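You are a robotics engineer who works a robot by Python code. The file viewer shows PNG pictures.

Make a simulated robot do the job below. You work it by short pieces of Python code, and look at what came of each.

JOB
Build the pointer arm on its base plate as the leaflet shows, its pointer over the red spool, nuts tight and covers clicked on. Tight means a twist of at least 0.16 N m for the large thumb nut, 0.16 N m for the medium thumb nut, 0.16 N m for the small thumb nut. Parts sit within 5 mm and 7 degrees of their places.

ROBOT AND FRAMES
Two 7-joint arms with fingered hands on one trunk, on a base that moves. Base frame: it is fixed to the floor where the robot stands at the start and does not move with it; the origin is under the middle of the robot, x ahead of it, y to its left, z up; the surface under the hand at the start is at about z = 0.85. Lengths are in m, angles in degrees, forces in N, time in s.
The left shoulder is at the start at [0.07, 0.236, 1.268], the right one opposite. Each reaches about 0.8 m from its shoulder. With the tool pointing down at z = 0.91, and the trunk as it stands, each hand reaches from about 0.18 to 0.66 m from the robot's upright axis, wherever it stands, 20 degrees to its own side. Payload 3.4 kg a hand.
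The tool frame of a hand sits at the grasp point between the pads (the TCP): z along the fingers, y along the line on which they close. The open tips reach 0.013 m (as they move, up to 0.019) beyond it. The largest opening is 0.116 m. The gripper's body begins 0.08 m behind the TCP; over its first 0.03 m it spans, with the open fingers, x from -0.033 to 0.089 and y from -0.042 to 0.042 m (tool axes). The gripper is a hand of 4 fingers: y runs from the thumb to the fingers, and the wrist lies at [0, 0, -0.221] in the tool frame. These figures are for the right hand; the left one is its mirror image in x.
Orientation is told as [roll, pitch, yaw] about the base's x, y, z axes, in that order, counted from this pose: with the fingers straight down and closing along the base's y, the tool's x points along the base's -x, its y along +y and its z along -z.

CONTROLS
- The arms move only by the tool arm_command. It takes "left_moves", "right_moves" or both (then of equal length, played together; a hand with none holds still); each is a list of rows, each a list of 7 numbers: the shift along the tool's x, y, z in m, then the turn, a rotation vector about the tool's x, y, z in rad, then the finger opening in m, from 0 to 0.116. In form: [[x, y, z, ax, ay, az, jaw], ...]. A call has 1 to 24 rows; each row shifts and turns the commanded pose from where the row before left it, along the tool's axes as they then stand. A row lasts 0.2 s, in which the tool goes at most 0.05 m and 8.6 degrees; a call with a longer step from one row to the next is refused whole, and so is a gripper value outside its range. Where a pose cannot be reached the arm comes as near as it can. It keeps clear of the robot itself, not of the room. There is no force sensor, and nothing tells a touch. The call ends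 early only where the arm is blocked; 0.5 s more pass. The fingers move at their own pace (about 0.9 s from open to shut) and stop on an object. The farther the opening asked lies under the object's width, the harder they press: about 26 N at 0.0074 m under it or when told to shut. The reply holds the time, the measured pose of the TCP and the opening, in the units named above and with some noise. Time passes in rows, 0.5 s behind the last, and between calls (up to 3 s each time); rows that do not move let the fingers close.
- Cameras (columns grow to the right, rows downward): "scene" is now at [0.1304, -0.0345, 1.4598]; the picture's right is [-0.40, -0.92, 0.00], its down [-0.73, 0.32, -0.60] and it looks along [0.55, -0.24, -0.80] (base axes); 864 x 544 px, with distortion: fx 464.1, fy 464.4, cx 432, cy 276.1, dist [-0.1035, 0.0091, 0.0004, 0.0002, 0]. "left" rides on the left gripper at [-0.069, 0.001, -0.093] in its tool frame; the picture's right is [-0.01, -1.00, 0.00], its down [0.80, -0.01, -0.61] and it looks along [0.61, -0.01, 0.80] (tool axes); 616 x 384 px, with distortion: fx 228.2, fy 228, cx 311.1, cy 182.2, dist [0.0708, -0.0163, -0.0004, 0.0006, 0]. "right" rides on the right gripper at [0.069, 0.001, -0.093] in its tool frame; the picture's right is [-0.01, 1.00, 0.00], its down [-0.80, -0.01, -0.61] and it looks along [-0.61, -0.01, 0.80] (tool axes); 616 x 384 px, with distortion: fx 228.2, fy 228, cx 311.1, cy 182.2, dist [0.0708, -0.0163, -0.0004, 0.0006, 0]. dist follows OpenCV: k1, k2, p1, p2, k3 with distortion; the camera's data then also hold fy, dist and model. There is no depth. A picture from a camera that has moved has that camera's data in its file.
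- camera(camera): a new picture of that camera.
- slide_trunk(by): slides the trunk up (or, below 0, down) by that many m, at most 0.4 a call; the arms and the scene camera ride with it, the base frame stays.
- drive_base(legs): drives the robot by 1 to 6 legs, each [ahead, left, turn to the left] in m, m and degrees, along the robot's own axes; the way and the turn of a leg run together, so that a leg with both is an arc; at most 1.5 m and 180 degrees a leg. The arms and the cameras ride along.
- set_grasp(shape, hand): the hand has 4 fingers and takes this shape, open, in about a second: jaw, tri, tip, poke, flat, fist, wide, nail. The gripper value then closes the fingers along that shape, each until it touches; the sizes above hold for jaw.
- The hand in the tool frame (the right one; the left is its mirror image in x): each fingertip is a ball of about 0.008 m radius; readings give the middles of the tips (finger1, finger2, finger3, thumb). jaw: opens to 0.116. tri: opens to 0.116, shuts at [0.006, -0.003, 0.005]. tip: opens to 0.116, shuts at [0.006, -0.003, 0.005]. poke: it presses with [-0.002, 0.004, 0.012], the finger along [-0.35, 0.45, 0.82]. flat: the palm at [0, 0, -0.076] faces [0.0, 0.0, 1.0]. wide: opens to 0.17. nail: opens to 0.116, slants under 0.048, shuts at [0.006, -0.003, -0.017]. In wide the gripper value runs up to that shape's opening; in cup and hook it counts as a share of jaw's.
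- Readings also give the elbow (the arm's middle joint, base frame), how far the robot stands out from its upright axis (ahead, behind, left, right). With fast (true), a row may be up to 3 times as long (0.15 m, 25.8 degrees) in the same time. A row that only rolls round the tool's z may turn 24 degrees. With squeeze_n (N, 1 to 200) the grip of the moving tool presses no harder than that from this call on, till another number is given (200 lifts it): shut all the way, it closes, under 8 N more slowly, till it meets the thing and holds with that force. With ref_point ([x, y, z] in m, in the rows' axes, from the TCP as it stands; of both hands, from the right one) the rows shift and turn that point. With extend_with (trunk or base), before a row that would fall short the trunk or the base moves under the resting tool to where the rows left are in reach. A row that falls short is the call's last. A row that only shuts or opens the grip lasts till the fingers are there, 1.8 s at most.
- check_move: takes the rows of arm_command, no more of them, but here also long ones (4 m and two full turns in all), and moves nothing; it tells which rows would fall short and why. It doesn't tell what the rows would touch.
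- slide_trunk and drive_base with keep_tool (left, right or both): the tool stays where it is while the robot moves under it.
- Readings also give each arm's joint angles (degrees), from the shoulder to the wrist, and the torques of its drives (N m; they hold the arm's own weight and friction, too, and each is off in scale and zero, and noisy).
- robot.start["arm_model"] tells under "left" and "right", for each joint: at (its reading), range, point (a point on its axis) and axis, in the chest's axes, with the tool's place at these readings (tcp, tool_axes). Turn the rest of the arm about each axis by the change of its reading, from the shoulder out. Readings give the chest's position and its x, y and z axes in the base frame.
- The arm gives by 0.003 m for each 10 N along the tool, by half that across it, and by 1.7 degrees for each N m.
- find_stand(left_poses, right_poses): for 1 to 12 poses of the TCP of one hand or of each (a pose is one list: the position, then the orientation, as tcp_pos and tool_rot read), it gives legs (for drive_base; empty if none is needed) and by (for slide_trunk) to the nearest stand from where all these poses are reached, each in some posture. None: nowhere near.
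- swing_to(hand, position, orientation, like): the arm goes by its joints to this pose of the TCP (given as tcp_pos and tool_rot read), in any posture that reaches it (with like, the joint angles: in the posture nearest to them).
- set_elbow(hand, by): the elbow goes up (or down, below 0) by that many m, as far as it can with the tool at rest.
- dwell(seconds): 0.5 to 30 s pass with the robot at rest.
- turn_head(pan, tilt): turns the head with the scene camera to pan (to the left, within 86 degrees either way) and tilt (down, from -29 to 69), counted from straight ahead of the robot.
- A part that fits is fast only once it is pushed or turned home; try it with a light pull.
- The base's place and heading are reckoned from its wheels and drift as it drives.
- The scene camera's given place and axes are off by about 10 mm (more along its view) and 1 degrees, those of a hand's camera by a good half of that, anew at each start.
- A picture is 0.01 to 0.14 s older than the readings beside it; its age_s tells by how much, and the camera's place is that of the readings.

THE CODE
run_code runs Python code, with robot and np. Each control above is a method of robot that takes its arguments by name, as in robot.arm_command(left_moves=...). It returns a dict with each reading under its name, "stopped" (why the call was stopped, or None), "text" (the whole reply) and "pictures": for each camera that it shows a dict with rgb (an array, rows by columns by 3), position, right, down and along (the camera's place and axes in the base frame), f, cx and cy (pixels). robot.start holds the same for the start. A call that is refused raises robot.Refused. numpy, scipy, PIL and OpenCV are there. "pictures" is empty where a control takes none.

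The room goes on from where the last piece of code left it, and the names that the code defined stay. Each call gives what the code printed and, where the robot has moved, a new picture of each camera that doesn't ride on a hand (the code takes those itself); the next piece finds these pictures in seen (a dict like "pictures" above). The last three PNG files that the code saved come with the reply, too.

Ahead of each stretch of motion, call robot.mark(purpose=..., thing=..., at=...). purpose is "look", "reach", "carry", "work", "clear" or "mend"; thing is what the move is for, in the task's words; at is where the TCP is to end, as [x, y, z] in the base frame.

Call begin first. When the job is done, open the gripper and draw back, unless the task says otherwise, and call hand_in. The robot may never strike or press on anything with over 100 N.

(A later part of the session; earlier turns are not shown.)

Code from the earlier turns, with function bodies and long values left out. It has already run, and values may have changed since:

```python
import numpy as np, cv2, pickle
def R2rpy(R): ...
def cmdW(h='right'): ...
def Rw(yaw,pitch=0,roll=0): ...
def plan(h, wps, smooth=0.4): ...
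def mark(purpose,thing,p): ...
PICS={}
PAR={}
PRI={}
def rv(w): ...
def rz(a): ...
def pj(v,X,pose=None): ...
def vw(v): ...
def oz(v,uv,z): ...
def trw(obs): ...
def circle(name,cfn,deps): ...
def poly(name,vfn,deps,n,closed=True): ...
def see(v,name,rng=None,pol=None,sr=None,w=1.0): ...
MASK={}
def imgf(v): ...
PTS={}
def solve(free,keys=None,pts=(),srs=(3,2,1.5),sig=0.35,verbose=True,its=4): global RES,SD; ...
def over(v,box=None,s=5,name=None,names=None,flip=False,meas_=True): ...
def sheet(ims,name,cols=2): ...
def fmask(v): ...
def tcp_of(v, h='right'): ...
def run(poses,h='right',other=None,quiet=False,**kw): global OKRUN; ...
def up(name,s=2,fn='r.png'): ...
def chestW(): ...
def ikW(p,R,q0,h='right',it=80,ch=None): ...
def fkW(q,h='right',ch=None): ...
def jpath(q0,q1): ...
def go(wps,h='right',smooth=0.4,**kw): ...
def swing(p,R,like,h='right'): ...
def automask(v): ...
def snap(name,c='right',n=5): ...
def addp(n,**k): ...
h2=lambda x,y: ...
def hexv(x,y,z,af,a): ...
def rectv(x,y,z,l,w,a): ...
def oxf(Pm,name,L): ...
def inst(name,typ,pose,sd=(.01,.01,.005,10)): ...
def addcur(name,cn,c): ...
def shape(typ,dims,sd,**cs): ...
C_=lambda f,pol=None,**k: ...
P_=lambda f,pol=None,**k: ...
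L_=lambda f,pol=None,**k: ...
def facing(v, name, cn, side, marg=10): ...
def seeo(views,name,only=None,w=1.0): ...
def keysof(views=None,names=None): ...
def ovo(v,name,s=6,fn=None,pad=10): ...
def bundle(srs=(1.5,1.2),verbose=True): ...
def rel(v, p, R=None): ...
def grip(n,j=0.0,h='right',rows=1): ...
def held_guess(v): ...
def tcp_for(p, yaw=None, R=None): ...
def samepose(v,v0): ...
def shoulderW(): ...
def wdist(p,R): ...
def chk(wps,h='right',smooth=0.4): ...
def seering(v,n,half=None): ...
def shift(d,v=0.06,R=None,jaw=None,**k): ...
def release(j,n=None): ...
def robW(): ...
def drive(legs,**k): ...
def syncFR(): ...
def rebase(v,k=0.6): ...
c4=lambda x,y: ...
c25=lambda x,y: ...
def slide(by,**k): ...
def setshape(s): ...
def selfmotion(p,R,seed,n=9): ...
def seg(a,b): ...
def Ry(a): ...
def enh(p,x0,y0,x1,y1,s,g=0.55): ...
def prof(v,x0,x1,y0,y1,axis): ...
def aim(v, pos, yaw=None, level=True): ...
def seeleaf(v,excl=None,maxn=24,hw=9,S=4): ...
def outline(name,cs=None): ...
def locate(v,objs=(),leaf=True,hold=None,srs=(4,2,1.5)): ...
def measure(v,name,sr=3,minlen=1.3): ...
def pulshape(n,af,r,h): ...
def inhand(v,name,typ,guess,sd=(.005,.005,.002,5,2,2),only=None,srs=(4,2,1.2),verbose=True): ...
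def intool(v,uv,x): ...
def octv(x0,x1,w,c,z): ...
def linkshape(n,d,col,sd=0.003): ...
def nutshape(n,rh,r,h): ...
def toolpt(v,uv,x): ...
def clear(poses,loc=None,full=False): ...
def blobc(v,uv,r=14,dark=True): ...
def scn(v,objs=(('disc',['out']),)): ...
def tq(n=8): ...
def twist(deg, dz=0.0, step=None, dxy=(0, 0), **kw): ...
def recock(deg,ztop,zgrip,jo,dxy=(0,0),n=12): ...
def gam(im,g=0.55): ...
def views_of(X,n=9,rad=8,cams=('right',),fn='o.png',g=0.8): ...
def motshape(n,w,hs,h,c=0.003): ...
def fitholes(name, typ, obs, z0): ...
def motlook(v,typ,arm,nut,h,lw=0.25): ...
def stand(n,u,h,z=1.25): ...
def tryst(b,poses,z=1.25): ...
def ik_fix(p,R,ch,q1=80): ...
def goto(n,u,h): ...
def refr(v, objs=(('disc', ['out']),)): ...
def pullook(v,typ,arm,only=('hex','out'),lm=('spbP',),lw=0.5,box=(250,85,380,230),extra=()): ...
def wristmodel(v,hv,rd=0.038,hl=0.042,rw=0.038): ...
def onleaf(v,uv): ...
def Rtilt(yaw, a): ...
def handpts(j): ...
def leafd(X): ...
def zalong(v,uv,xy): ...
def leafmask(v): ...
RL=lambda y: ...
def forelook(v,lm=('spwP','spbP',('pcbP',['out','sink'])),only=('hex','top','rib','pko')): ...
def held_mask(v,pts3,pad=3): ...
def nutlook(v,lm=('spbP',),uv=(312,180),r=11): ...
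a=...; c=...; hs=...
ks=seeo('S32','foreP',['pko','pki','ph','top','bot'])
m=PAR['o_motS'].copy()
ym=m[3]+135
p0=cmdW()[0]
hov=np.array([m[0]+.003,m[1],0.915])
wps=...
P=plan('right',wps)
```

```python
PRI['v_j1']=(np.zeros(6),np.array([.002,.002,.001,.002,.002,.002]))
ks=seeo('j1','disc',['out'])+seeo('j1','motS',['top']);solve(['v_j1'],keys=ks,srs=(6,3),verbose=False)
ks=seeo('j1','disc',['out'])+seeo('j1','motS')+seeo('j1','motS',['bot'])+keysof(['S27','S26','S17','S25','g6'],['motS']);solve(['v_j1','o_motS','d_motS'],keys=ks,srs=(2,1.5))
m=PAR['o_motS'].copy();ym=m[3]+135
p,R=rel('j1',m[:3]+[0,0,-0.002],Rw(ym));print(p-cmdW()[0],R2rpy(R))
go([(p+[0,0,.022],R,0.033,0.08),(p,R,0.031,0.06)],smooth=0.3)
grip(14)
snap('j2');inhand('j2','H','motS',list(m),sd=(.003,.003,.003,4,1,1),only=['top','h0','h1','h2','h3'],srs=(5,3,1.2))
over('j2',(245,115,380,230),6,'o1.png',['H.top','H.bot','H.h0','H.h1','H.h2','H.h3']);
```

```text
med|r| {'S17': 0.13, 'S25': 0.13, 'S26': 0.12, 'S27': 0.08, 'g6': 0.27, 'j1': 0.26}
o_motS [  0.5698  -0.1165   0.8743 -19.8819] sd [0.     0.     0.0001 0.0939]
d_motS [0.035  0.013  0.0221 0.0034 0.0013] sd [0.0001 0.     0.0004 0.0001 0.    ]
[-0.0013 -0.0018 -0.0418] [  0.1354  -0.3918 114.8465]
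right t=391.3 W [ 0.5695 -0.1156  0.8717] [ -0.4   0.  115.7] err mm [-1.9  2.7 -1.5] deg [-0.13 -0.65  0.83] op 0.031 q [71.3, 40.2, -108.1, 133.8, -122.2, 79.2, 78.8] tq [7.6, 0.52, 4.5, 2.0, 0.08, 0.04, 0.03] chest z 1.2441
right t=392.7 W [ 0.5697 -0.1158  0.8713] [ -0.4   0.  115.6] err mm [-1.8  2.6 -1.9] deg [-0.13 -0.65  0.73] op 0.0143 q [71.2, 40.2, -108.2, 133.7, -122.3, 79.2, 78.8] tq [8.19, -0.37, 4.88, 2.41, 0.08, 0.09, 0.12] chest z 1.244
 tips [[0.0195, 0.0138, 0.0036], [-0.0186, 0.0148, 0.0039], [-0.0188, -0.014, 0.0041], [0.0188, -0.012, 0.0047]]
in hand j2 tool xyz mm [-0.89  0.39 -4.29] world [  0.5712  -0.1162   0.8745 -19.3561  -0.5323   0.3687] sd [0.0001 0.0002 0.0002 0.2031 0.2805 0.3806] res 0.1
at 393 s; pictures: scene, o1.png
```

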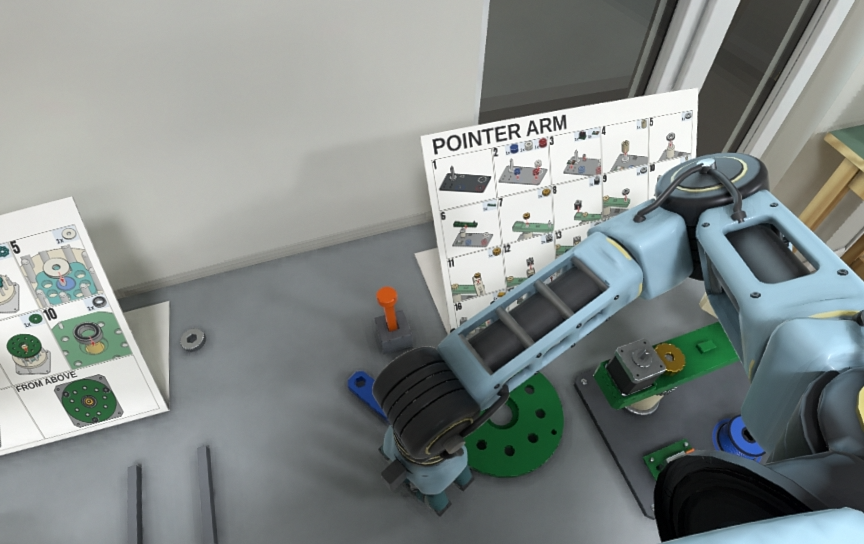

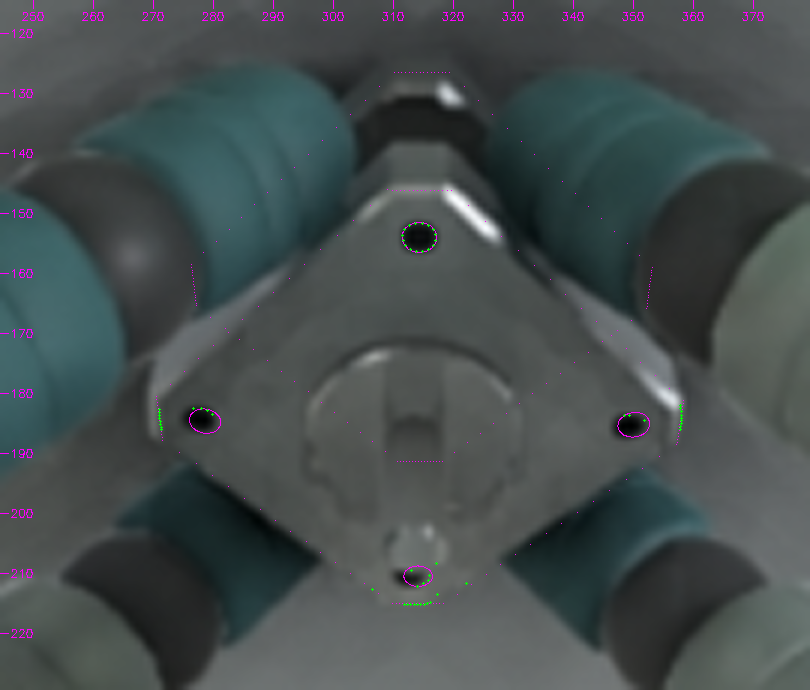

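```python
PAR['d_motS'][2]=0.025
def nomask(v):
    m=np.zeros((384,616),bool);m[300:]=True;MASK[v]=m
nomask('j2');inhand('j2','H','motS',held_guess('j2'),sd=(.002,.002,.002,4,1,1),only=['h0','h1','h2','h3','topn'],srs=(2,1.2))
PAR['o_foreP'][:]=[0.5716,-0.5612,0.9836,-152,0,0]
pk=oxf(PAR,'foreP',np.array([[PAR['d_fore'][11],0,0]]))[0];yf=PAR['o_foreP'][3]+90
pT,RT=tcp_for([pk[0],pk[1],1.028],yf);print(pT,R2rpy(RT));p0=cmdW()[0];yT=R2rpy(RT)[2]
wps=[(p0+[0,0,.04],None,None,0.12),([0.655,-0.20,0.99],Rw(104)),([0.67,-0.35,1.05],Rw(90)),([0.635,-0.50,1.05],Rw(yT+3)),(pT,Rw(yT),None,0.1)]
clear(plan('right',wps));mark('carry','small motor',[pk[0],pk[1],1.005])
go(wps)
snap('j3');up('j3');scn('S34')
```

```text
in hand j2 tool xyz mm [-0.54 -0.02 -4.66] world [  0.5717  -0.1163   0.8749 -20.6756   0.595   -0.2259] sd [0.0001 0.0002 0.0002 0.1425 0.3119 0.2813] res 0.29
[ 0.614  -0.5391  1.0233] [ 0.1601  0.5034 74.1815]
min leaf 0.107 wall 0.270
right t=397.4 W [ 0.6155 -0.5366  1.0241] [-0.4  0.1 74.4] err mm [1.5 2.6 0.8] deg [-0.2  -0.36  0.2 ] op 0.0142 q [92.8, 118.7, -92.2, 119.3, -91.3, 90.6, 21.4] tq [1.3, -1.12, 6.58, -0.17, 0.11, 0.08, 0.1] chest z 1.2485
at 397 s; pictures: scene, r.png
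```

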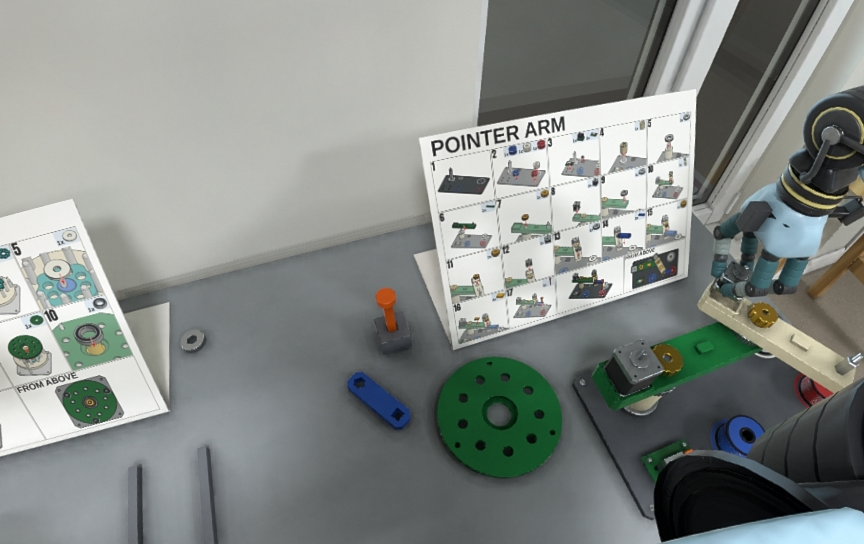

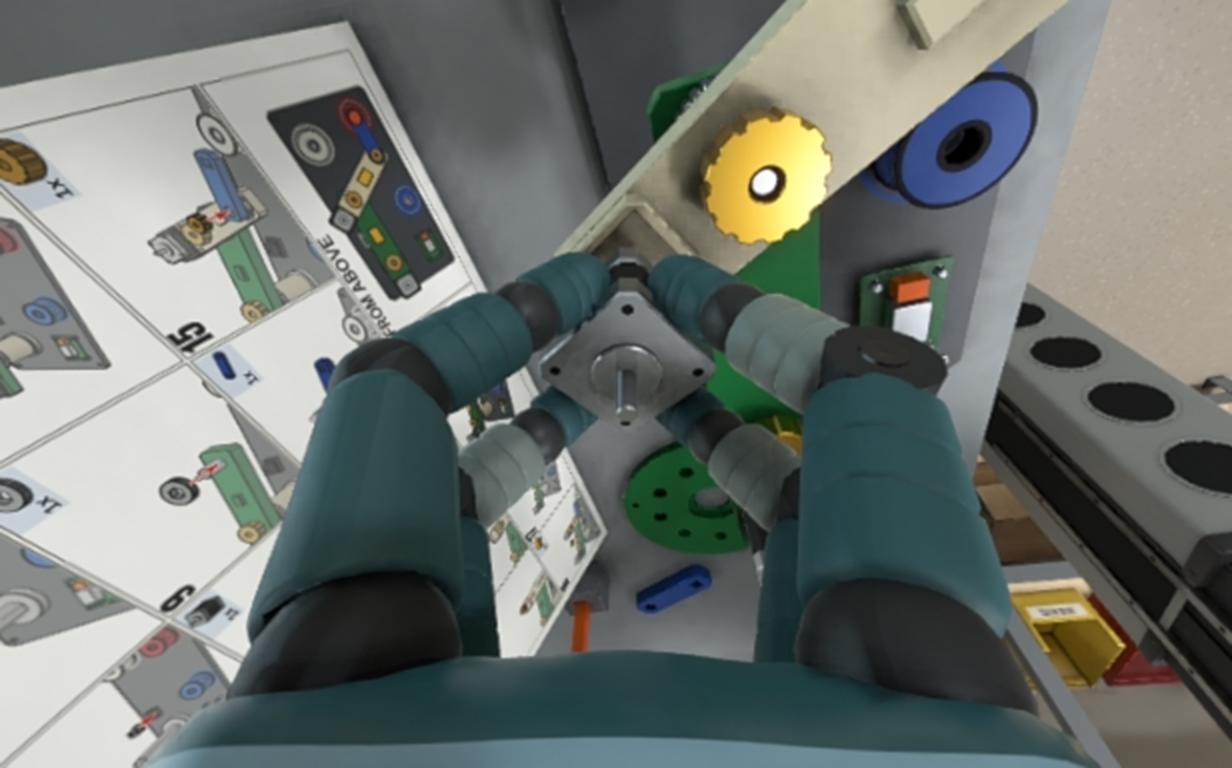

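```python
PRI['v_j3']=(np.zeros(6),np.array([.002]*6))
locate('j3',['spbP'],hold=3)
inst('nutMP','nutM',[0.5716,-0.5613,0.9972,0],(.002,.002,.0005,.01))
ks=seeo('j3','nutMP',['hole','out','outn']);solve(['o_nutMP'],keys=ks,srs=(4,2))
base=MASK['j3'].copy();MASK['j3']=base|held_mask('j3',outline('H'),3)|held_mask('j3',outline('nutMP'),4)
PRI['o_foreP']=(np.r_[PAR['o_nutMP'][:2],0.9836,-152,0,0],np.array([.0004,.0004,.0005,2,.5,.5]))
ks=seeo('j3','foreP',['top','bot','pko','pki','rib'])+seeo('S34','foreP',['bot','ph','pko','pki'])
solve(['o_foreP'],keys=ks,srs=(4,2,1.5))
nomask('j3');inhand('j3','H','motS',held_guess('j3'),sd=(.002,.002,.002,4,1,1),only=['h0','h1','h2','h3','topn'],srs=(2,1.2))
pk=oxf(PAR,'foreP',np.array([[PAR['d_fore'][11],0,0]]))[0];print(pk,oxf(PAR,'H',np.array([[0,0,-.025]])),'wrist post',oxf(PAR,'foreP',np.array([[PAR['d_fore'][3],0,0]])))
sheet([over('j3',(260,0,500,225),4,None,['foreP.top','foreP.bot','foreP.pko','foreP.pki','foreP.rib','nutMP.hole','nutMP.out','H.top','H.h0','H.h1','H.h2','H.h3','armP.top']),gam(ovo('S34','foreP',5),.9)],'o1.png')
```

```text
j3 leaf pts 20 corr [-1.1 -1.1  0.8 -0.4  0.3 -1. ] sd [0.3  0.22 0.11 0.91 0.83 0.47] res {'spbP.lab': 0.15, 'spbP.hub': 0.22, 'pt': 0.06}
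med|r| {'j3': 0.75}
o_nutMP [ 0.572  -0.5621  0.9974 -0.    ] sd [0.0001 0.0001 0.0003 0.01  ]
med|r| {'S34': 0.34, 'j3': 0.12}
o_foreP [   0.5716   -0.562     0.9817 -150.6165    0.6776   -0.3258] sd [0.     0.     0.0001 0.0512 0.1828 0.11  ]
in hand j3 tool xyz mm [-0.86 -0.4  -4.59] world [  0.6165  -0.536    1.0284 -61.1974  -0.151   -0.3158] sd [0.0001 0.0002 0.0002 0.142  0.3086 0.2744] res 0.25
[ 0.6136 -0.5383  0.9822] [[ 0.6166 -0.536   1.0034]] wrist post [[ 0.477  -0.6152  0.9805]]
at 397 s; pictures: o1.png
```

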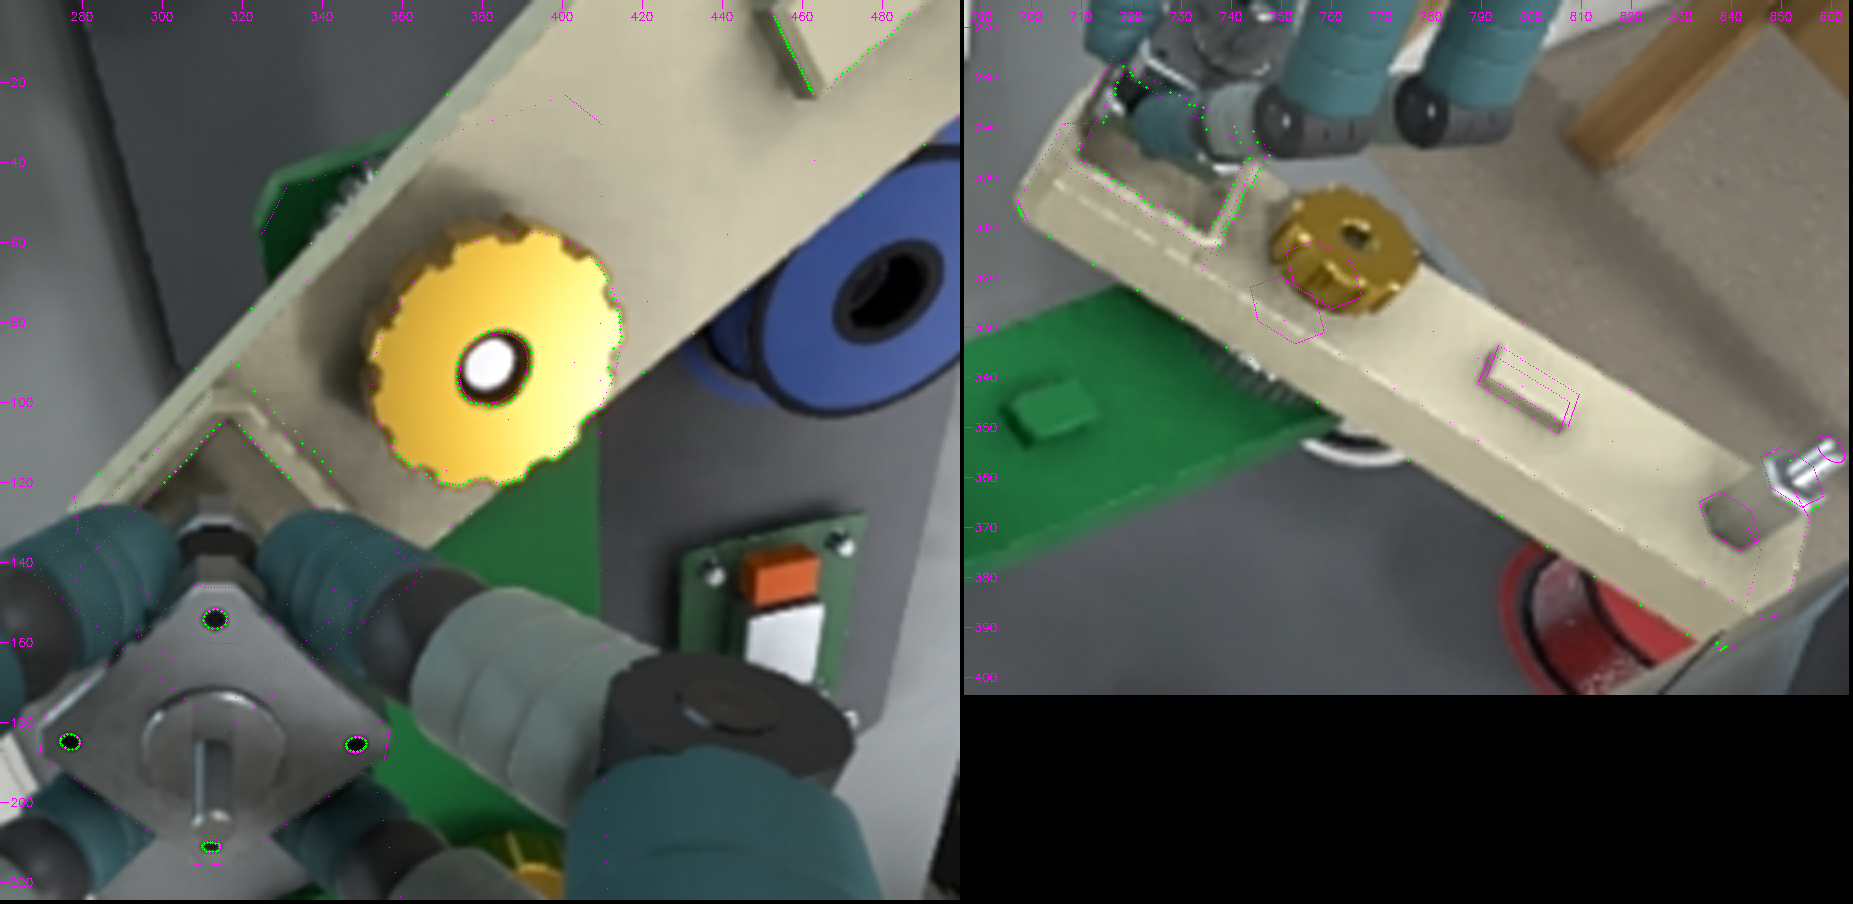

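```python
yf=PAR['o_foreP'][3]+90
p,R=aim('j3',[pk[0],pk[1],1.0172],yf,level=False);print(p-cmdW()[0],R2rpy(R))
go([(p,R,None,0.03,6)],smooth=0.2)
def motSlook(v):
    snap(v);PRI['v_'+v]=(np.zeros(6),np.array([.002]*6));base=MASK[v].copy();nomask(v)
    inhand(v,'H','motS',held_guess(v),sd=(.001,.001,.001,3,1,1),only=['h0','h1','h2','h3','topn'],srs=(3,2,1.2),verbose=False)
    ex=held_mask(v,outline('H'),2);MASK[v]=base|ex;lp=seeleaf(v,ex)
    for n in lp:PTS[n][v][2]=0.5
    ks=seeo(v,'nutMP',['hole']);MASK[v]=MASK[v]|(held_mask(v,outline('nutMP'),4)&~held_mask(v,outline('nutMP',['hole']),5))
    ks+=seeo(v,'foreP',['pko','pki','top','bot','rib']);solve(['v_'+v],keys=ks,pts=lp,srs=(4,3,2),verbose=False);print('corr',(PAR['v_'+v]*1000).round(1),{k[1]:round(float(np.median(np.abs(x))),2) for k,x in RES.items()})
    nomask(v);inhand(v,'H','motS',held_guess(v),sd=(.001,.001,.001,3,1,1),only=['h0','h1','h2','h3','topn'],srs=(2,1.2))
    print('bottom',oxf(PAR,'H',np.array([[0,0,-.025]]))[0],'pocket',pk);scn('S35')
    sheet([over(v,(255,80,385,225),6,None,['foreP.top','foreP.pko','foreP.pki','H.top','H.bot','H.h0','H.h1','H.h2','H.h3']),gam(over('S35',(690,255,780,335),10,None,['foreP.pki','H.top','H.bot']),.9)],'o1.png')
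motSlook('j4')
```

```text
[-0.0028 -0.0023 -0.0112] [-0.0027 -0.0032 74.763 ]
right t=398.7 W [ 0.6114 -0.5389  1.0126] [-0.2  0.2 75.1] err mm [0.2 2.5 0.4] deg [-0.25 -0.14  0.31] op 0.0137 q [91.9, 119.6, -93.7, 119.3, -92.1, 88.4, 19.9] tq [0.97, -0.22, 6.38, -0.17, 0.06, 0.01, 0.08] chest z 1.2485
corr [-2.2 -0.2 -2.  -1.  -5.3 -6. ] {'nutMP.hole': 0.78, 'foreP.top': 0.54, 'foreP.bot': 0.27, 'foreP.rib': 0.18, 'foreP.pki': 0.71, 'pt': 0.19}
in hand j4 tool xyz mm [-0.65 -0.59 -4.63] world [  0.6123  -0.5389   1.0157 -60.8896   0.2053  -0.0104] sd [0.0001 0.0002 0.0002 0.1396 0.2969 0.2685] res 0.21
bottom [ 0.6123 -0.5388  0.9907] pocket [ 0.6136 -0.5383  0.9822]
at 399 s; pictures: scene, o1.png
```

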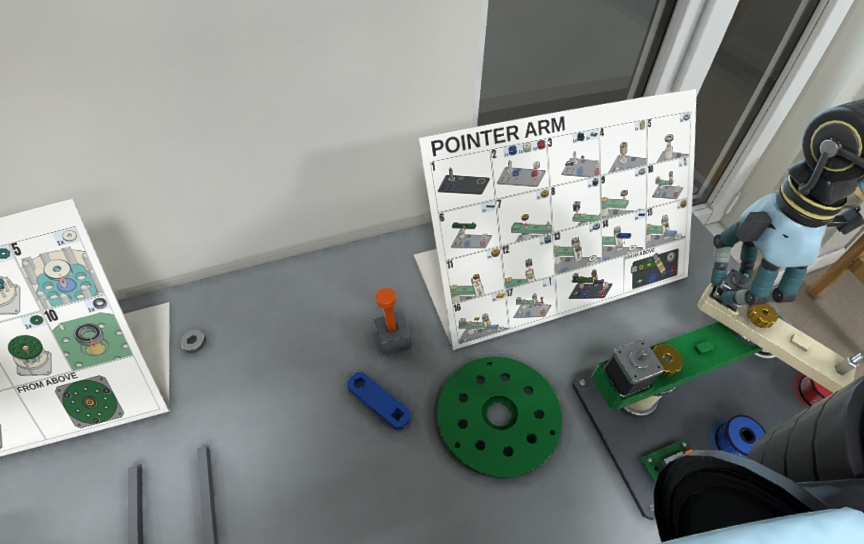

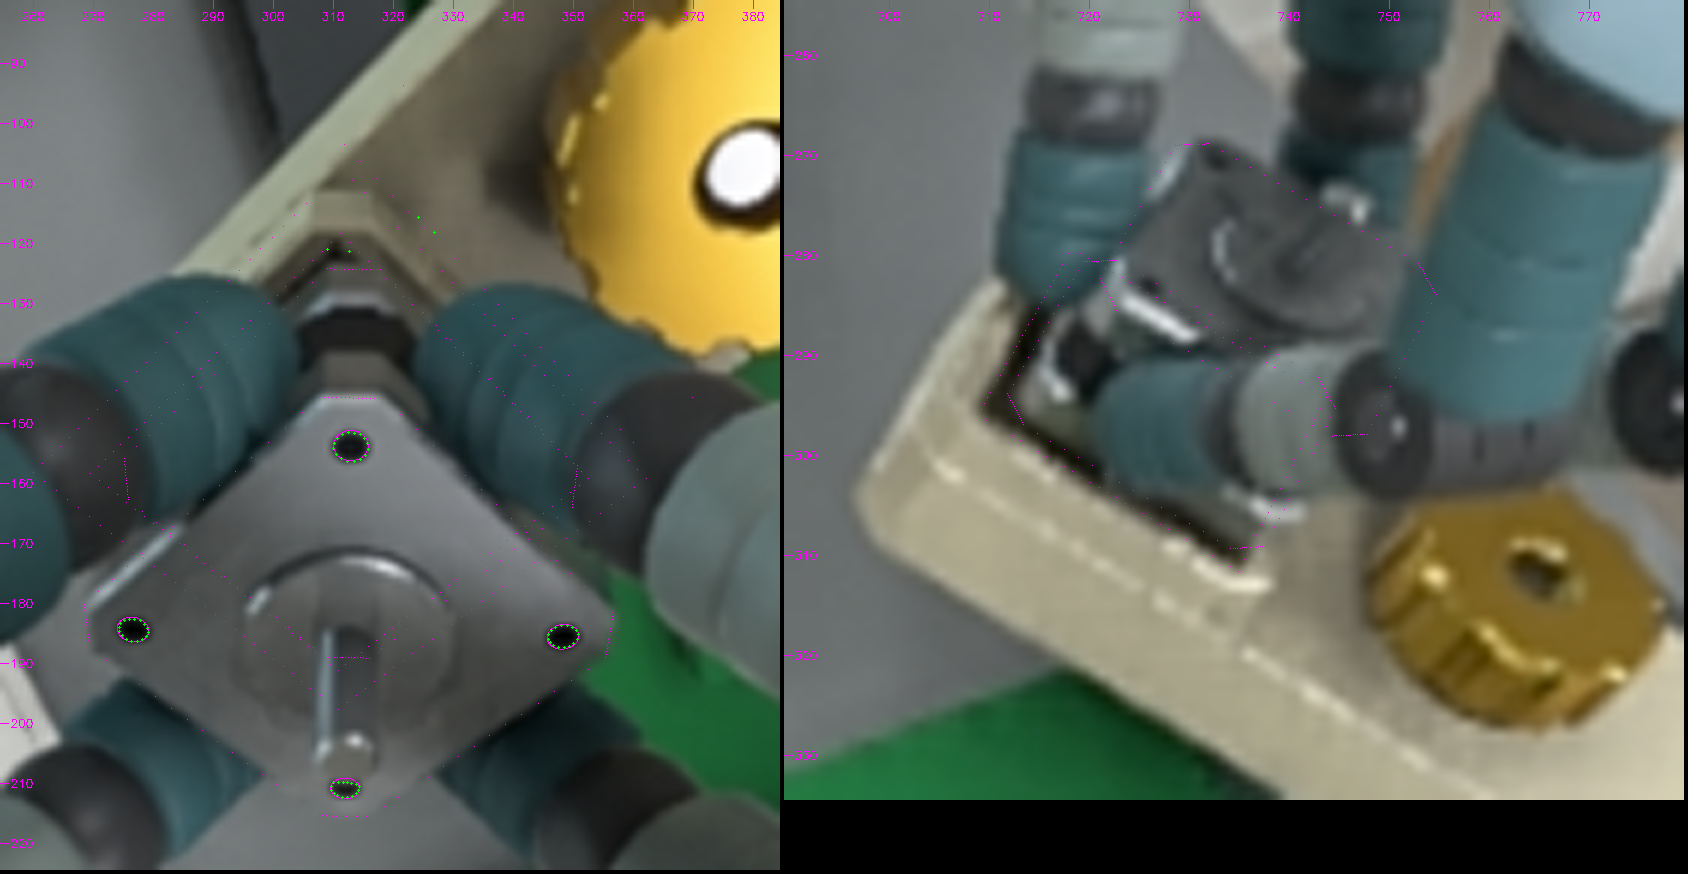

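```python
pc=cmdW()[0];d=np.array([0.0012,0.0003,0])
go([(pc+d+[0,0,-0.0004],None,None,0.008),(pc+d+[0,0,-0.0095],None,None,0.02)],smooth=0.2)
motSlook('j5')
```

```text
right t=400.4 W [ 0.6121 -0.5379  1.006 ] [ 0.   0.5 75.3] err mm [-0.2  3.3  3.3] deg [-0.49  0.13  0.51] op 0.0136 q [91.2, 119.0, -94.6, 119.1, -92.7, 87.2, 20.3] tq [-0.97, -0.82, 2.78, 0.11, 0.43, 0.2, 0.16] chest z 1.2469
corr [-0.5  0.5 -1.1 -2.4 -1.7 -6.1] {'nutMP.hole': 0.53, 'foreP.top': 0.35, 'foreP.bot': 0.4, 'foreP.rib': 0.21, 'pt': 0.23}
in hand j5 tool xyz mm [ 1.64 -1.34 -7.55] world [  0.6139  -0.5394   1.0128 -62.3786  -1.9115  -1.5311] sd [0.0001 0.0002 0.0003 0.2099 0.3669 0.4173] res 0.33
bottom [ 0.6145 -0.5402  0.9879] pocket [ 0.6136 -0.5383  0.9822]
at 400 s; pictures: scene, o1.png
```

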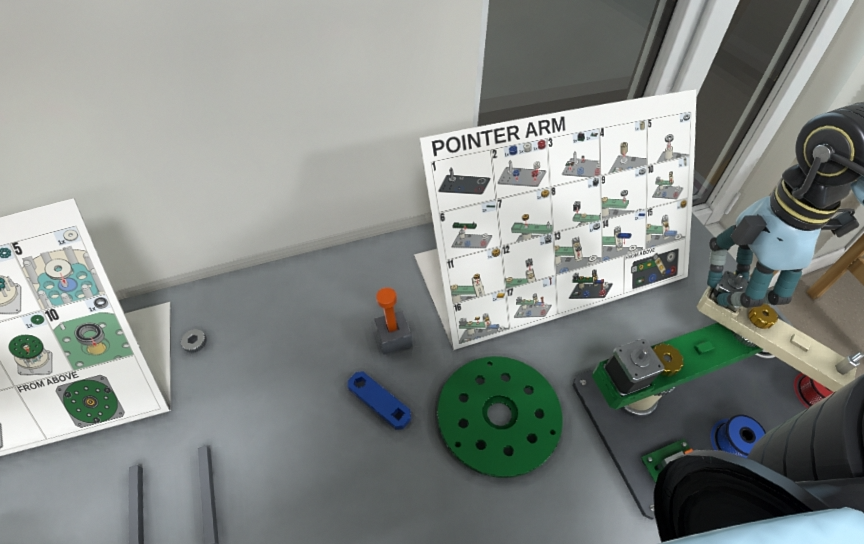

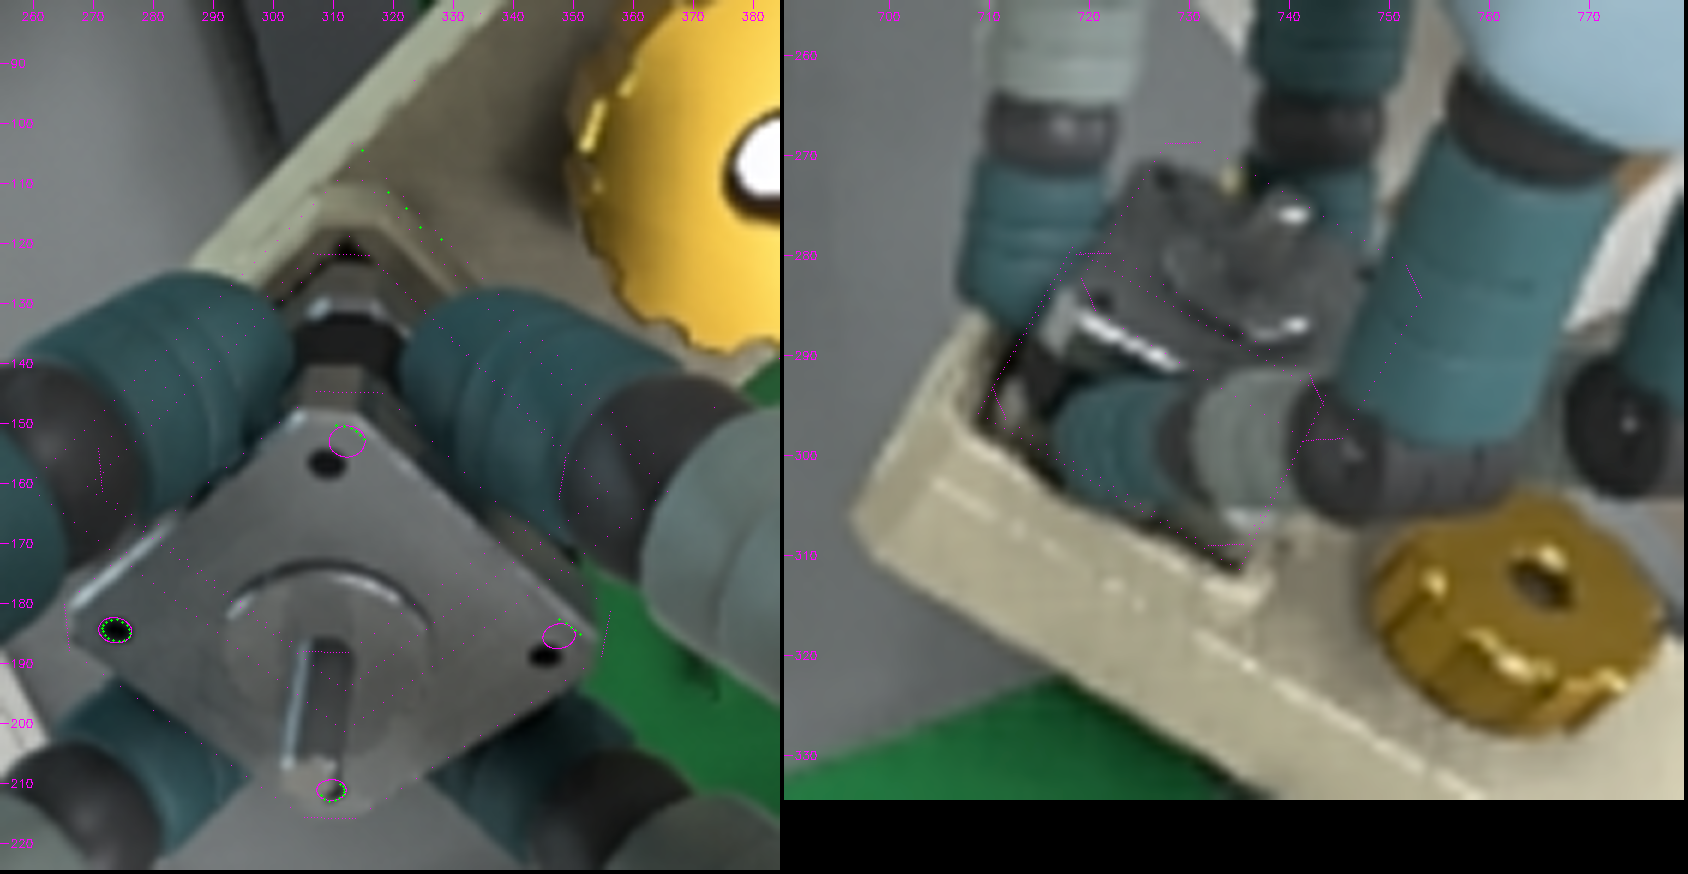

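```python
from scipy.optimize import least_squares
def pnp(v,L,uv,g,sd=None):
    def f(x):
        R=rv(np.radians([x[4],x[5],0]))@rz(x[3]);r=(pj(v,L@R.T+x[:3])-np.array(uv)).ravel()
        return r if sd is None else np.r_[r/0.3,(x-g)/np.array(sd)]
    s=least_squares(f,g,x_scale=[.001]*3+[1]*3);return s.x,np.abs(s.fun).max()
Lh=np.array([[1,1,0],[1,-1,0],[-1,-1,0],[-1,1,0]])*0.013
print(pj('j5',oxf(PAR,'H',Lh)).round(1))
uvs=[blobc('j5',u,5)[0] for u in [(309,156.7),(273.8,184.6),(345.5,188.8)]];print(uvs)
pr=pj('j5',oxf(PAR,'H',Lh));idx=[int(np.linalg.norm(pr-u,axis=1).argmin()) for u in uvs]
x,e=pnp('j5',Lh[idx],uvs,np.array(PAR['o_H']),[.003,.003,.003,5,6,6]);print(x,e)
inhand('j5','H','motS',x,sd=(.002,.002,.002,3,3,3),only=['h0','h1','h2','h3','topn','bot'],srs=(1.5,1.2))
print('bottom',oxf(PAR,'H',np.array([[0,0,-.025]]))[0],pk)
B=oxf(PAR,'H',rectv(0,0,-.025,.035,.035,0));print(((B-pk)@rz(PAR['o_foreP'][3]))*1000)
sheet([over('j5',(255,80,385,225),6,None,['foreP.top','foreP.pko','foreP.pki','H.top','H.bot','H.h0','H.h1','H.h2','H.h3']),gam(over('S35',(690,255,780,335),10,None,['foreP.pki','H.top','H.bot','H.h0','H.h1','H.h2','H.h3']),.9)],'o1.png')
```

```text
[[273.7 184.6]
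 [312.4 153.1]
 [347.7 185.6]
 [309.7 211.2]]
[array([309.0033, 156.8612]), array([273.913 , 184.6201]), array([345.4087, 188.915 ])]
[  0.6154  -0.537    1.0107 -60.5153  -2.3808   5.3043] 1.1392251022270905
in hand j5 tool xyz mm [-0.56 -2.15 -6.05] world [  0.6152  -0.5375   1.0113 -60.4153  -2.3754   5.5156] sd [0.     0.0001 0.0002 0.1442 0.1797 0.2049] res 0.26
bottom [ 0.6128 -0.5385  0.9864] [ 0.6136 -0.5383  0.9822]
[[ 18.1765  17.364    5.8784]
 [-16.6335  17.2209   2.2387]
 [-16.5315 -17.7767   2.6396]
 [ 18.2784 -17.6336   6.2793]]
at 400 s; pictures: o1.png
```

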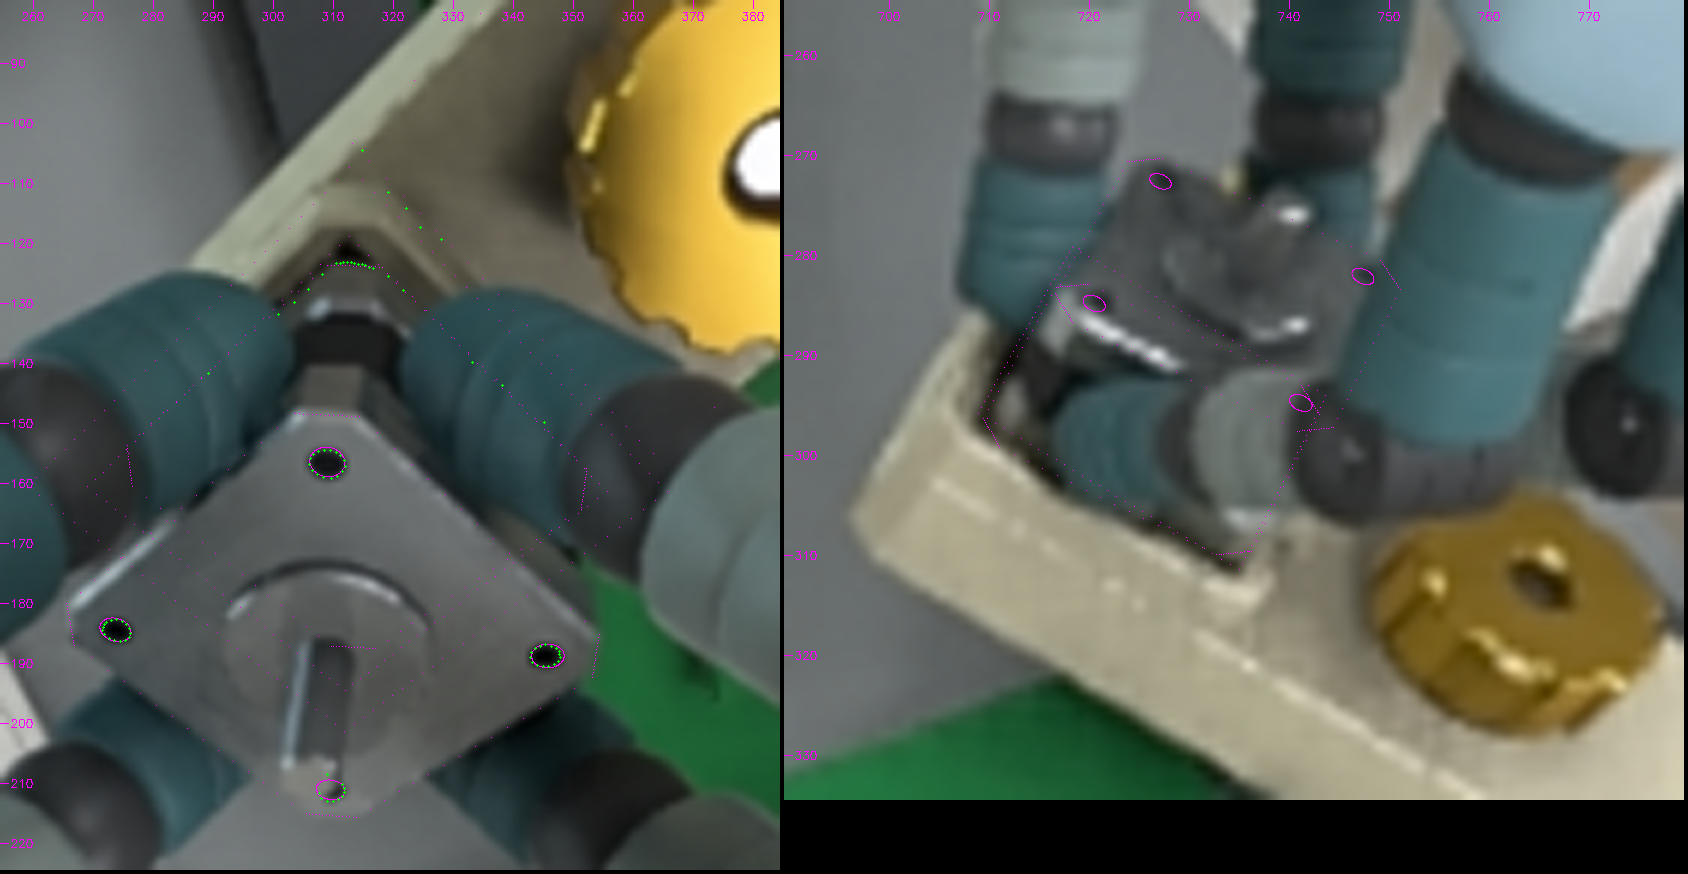

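```python
mark('mend','small motor',[pk[0],pk[1],1.004])
pc=cmdW()[0];d=0.0012*rz(29.4)[:,0]
go([(pc+[0,0,0.0045],None,None,0.02),(pc+d+[0,0,0.005],None,None,0.006)],smooth=0.2)
def motSlook(v):
    snap(v);PRI['v_'+v]=(np.zeros(6),np.array([.002]*6));base=MASK[v].copy();nomask(v)
    g=np.array(held_guess(v));PAR['o_H']=g.copy();pr=pj(v,oxf(PAR,'H',Lh));idx=list(np.argsort(pr[:,1])[:3]);gr=cv2.GaussianBlur(cv2.cvtColor(PICS[v]['rgb'],cv2.COLOR_RGB2GRAY).astype(np.float32),(0,0),1.2);gr=gr-cv2.GaussianBlur(gr,(0,0),3);uvs=[]
    for i in idx:
        x,y=pr[i].round().astype(int);w=gr[y-5:y+6,x-5:x+6];k=np.unravel_index(w.argmin(),w.shape);uvs.append(blobc(v,(x+k[1]-5,y+k[0]-5),4)[0])
    g,e=pnp(v,Lh[idx],uvs,g,[.002,.002,.002,4,5,5])
    inhand(v,'H','motS',g,sd=(.001,.001,.001,3,3,3),only=['h0','h1','h2','h3','topn','bot'],srs=(1.5,1.2),verbose=False)
    ex=held_mask(v,outline('H'),2);MASK[v]=base|ex;lp=seeleaf(v,ex)
    for n in lp:PTS[n][v][2]=0.3
    ks=seeo(v,'nutMP',['hole']);MASK[v]=MASK[v]|(held_mask(v,outline('nutMP'),4)&~held_mask(v,outline('nutMP',['hole']),5))
    ks+=seeo(v,'foreP',['pko','pki','top','bot','rib']);solve(['v_'+v],keys=ks,pts=lp,srs=(4,3,2),verbose=False);print('corr',(PAR['v_'+v]*1000).round(1),{k[1]:round(float(np.median(np.abs(x))),2) for k,x in RES.items()})
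    nomask(v);inhand(v,'H','motS',held_guess(v),sd=(.001,.001,.001,3,3,3),only=['h0','h1','h2','h3','topn','bot'],srs=(1.5,1.2))
    B=oxf(PAR,'H',rectv(0,0,-.025,.035,.035,0));print(((B-pk)@rz(PAR['o_foreP'][3])*1000).round(1));scn('S35')
    sheet([over(v,(255,80,385,225),6,None,['foreP.top','foreP.pko','foreP.pki','H.top','H.bot','H.h0','H.h1','H.h2','H.h3']),gam(over('S35',(690,255,780,335),10,None,['foreP.pki','H.top','H.bot']),.9)],'o1.png')
motSlook('j6')
```

```text
right t=401.9 W [ 0.6131 -0.538   1.0086] [-0.1  0.2 75.1] err mm [-0.4  2.6  0.9] deg [-0.22 -0.04  0.31] op 0.0137 q [91.2, 119.0, -94.1, 119.1, -92.3, 87.6, 20.3] tq [1.1, -0.69, 5.45, -0.12, 0.13, -0.11, 0.09] chest z 1.2472
corr [-2.2  0.1 -0.4 -1.4 -3.9 -5.8] {'nutMP.hole': 0.65, 'foreP.top': 0.7, 'foreP.bot': 0.36, 'foreP.rib': 0.14, 'foreP.pki': 0.14, 'pt': 0.28}
in hand j6 tool xyz mm [-0.49 -1.53 -5.62] world [  0.6145  -0.5378   1.0124 -60.4908  -1.2771   3.5315] sd [0.     0.0001 0.0002 0.1526 0.1865 0.2306] res 0.33
[[ 18.1  17.3   6.2]
 [-16.9  17.2   3.9]
 [-16.8 -17.8   4.3]
 [ 18.1 -17.7   6.6]]
at 402 s; pictures: scene, o1.png
```

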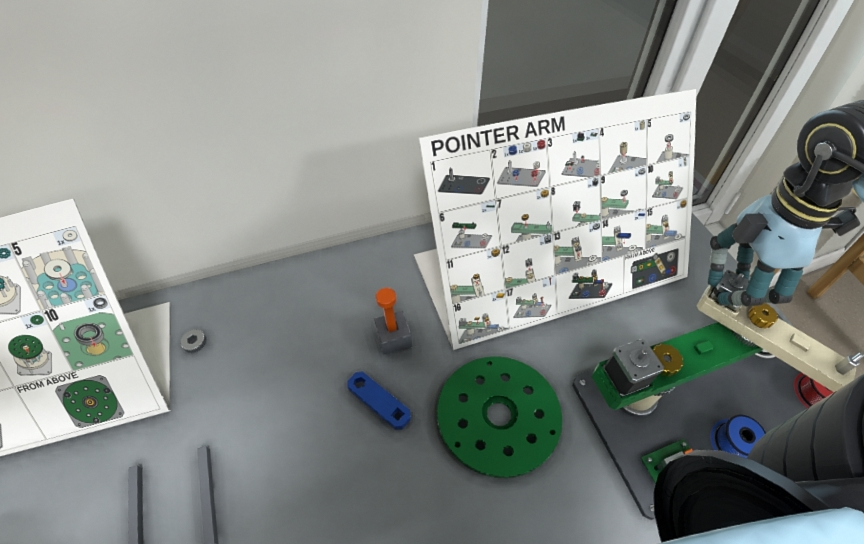

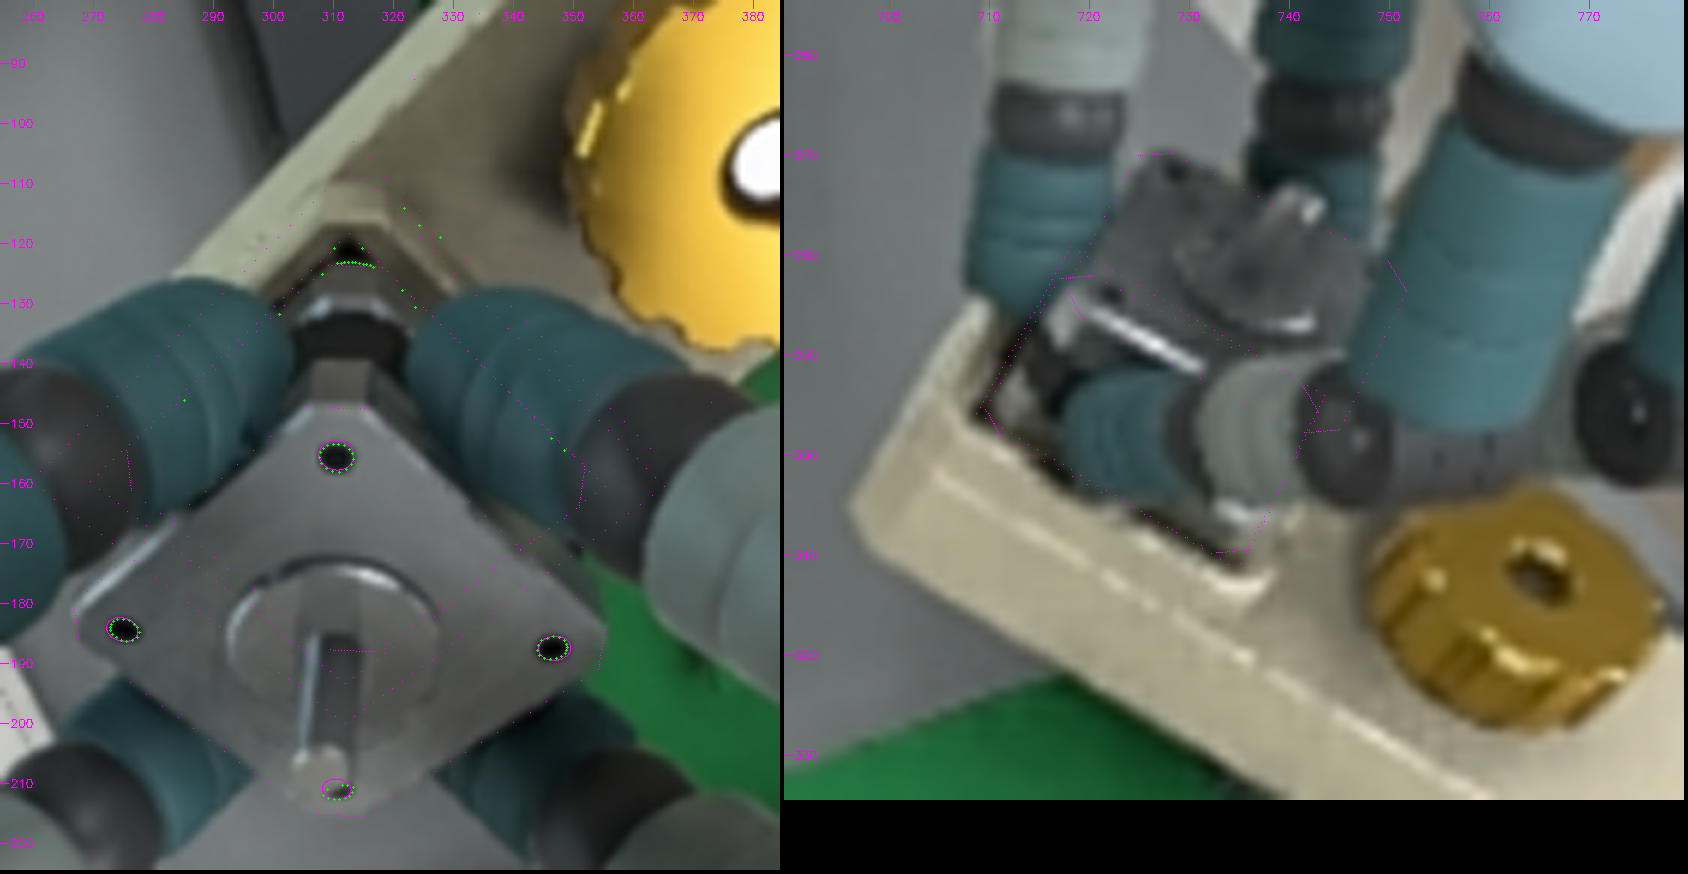

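```python
pc=cmdW()[0];d=0.0005*rz(29.4)[:,0]
go([(pc+d+[0,0,0.0018],None,None,0.008)],smooth=0.2)
motSlook('j7')
```

```text
right t=403.2 W [ 0.6132 -0.5383  1.009 ] [-0.2  0.2 75.1] err mm [-0.6  2.  -0.5] deg [-0.25 -0.14  0.31] op 0.0136 q [91.3, 118.9, -94.0, 119.0, -92.2, 87.6, 20.3] tq [1.76, -0.14, 6.7, -0.3, -0.02, -0.02, 0.07] chest z 1.2471
corr [-2.4 -0.8 -2.1  0.5 -5.9  0.7] {'nutMP.hole': 0.6, 'foreP.top': 0.35, 'foreP.bot': 0.3, 'foreP.rib': 0.18, 'foreP.pki': 0.4, 'pt': 1.16}
in hand j7 tool xyz mm [-0.23 -0.87 -5.53] world [  0.6148  -0.538    1.0124 -60.4258  -1.2312   1.4381] sd [0.     0.0001 0.0002 0.1352 0.1701 0.21  ] res 0.23
[[ 17.1  18.1   5.9]
 [-17.9  17.9   4.7]
 [-17.8 -17.1   4.5]
 [ 17.2 -16.9   5.6]]
at 403 s; pictures: scene, o1.png
```

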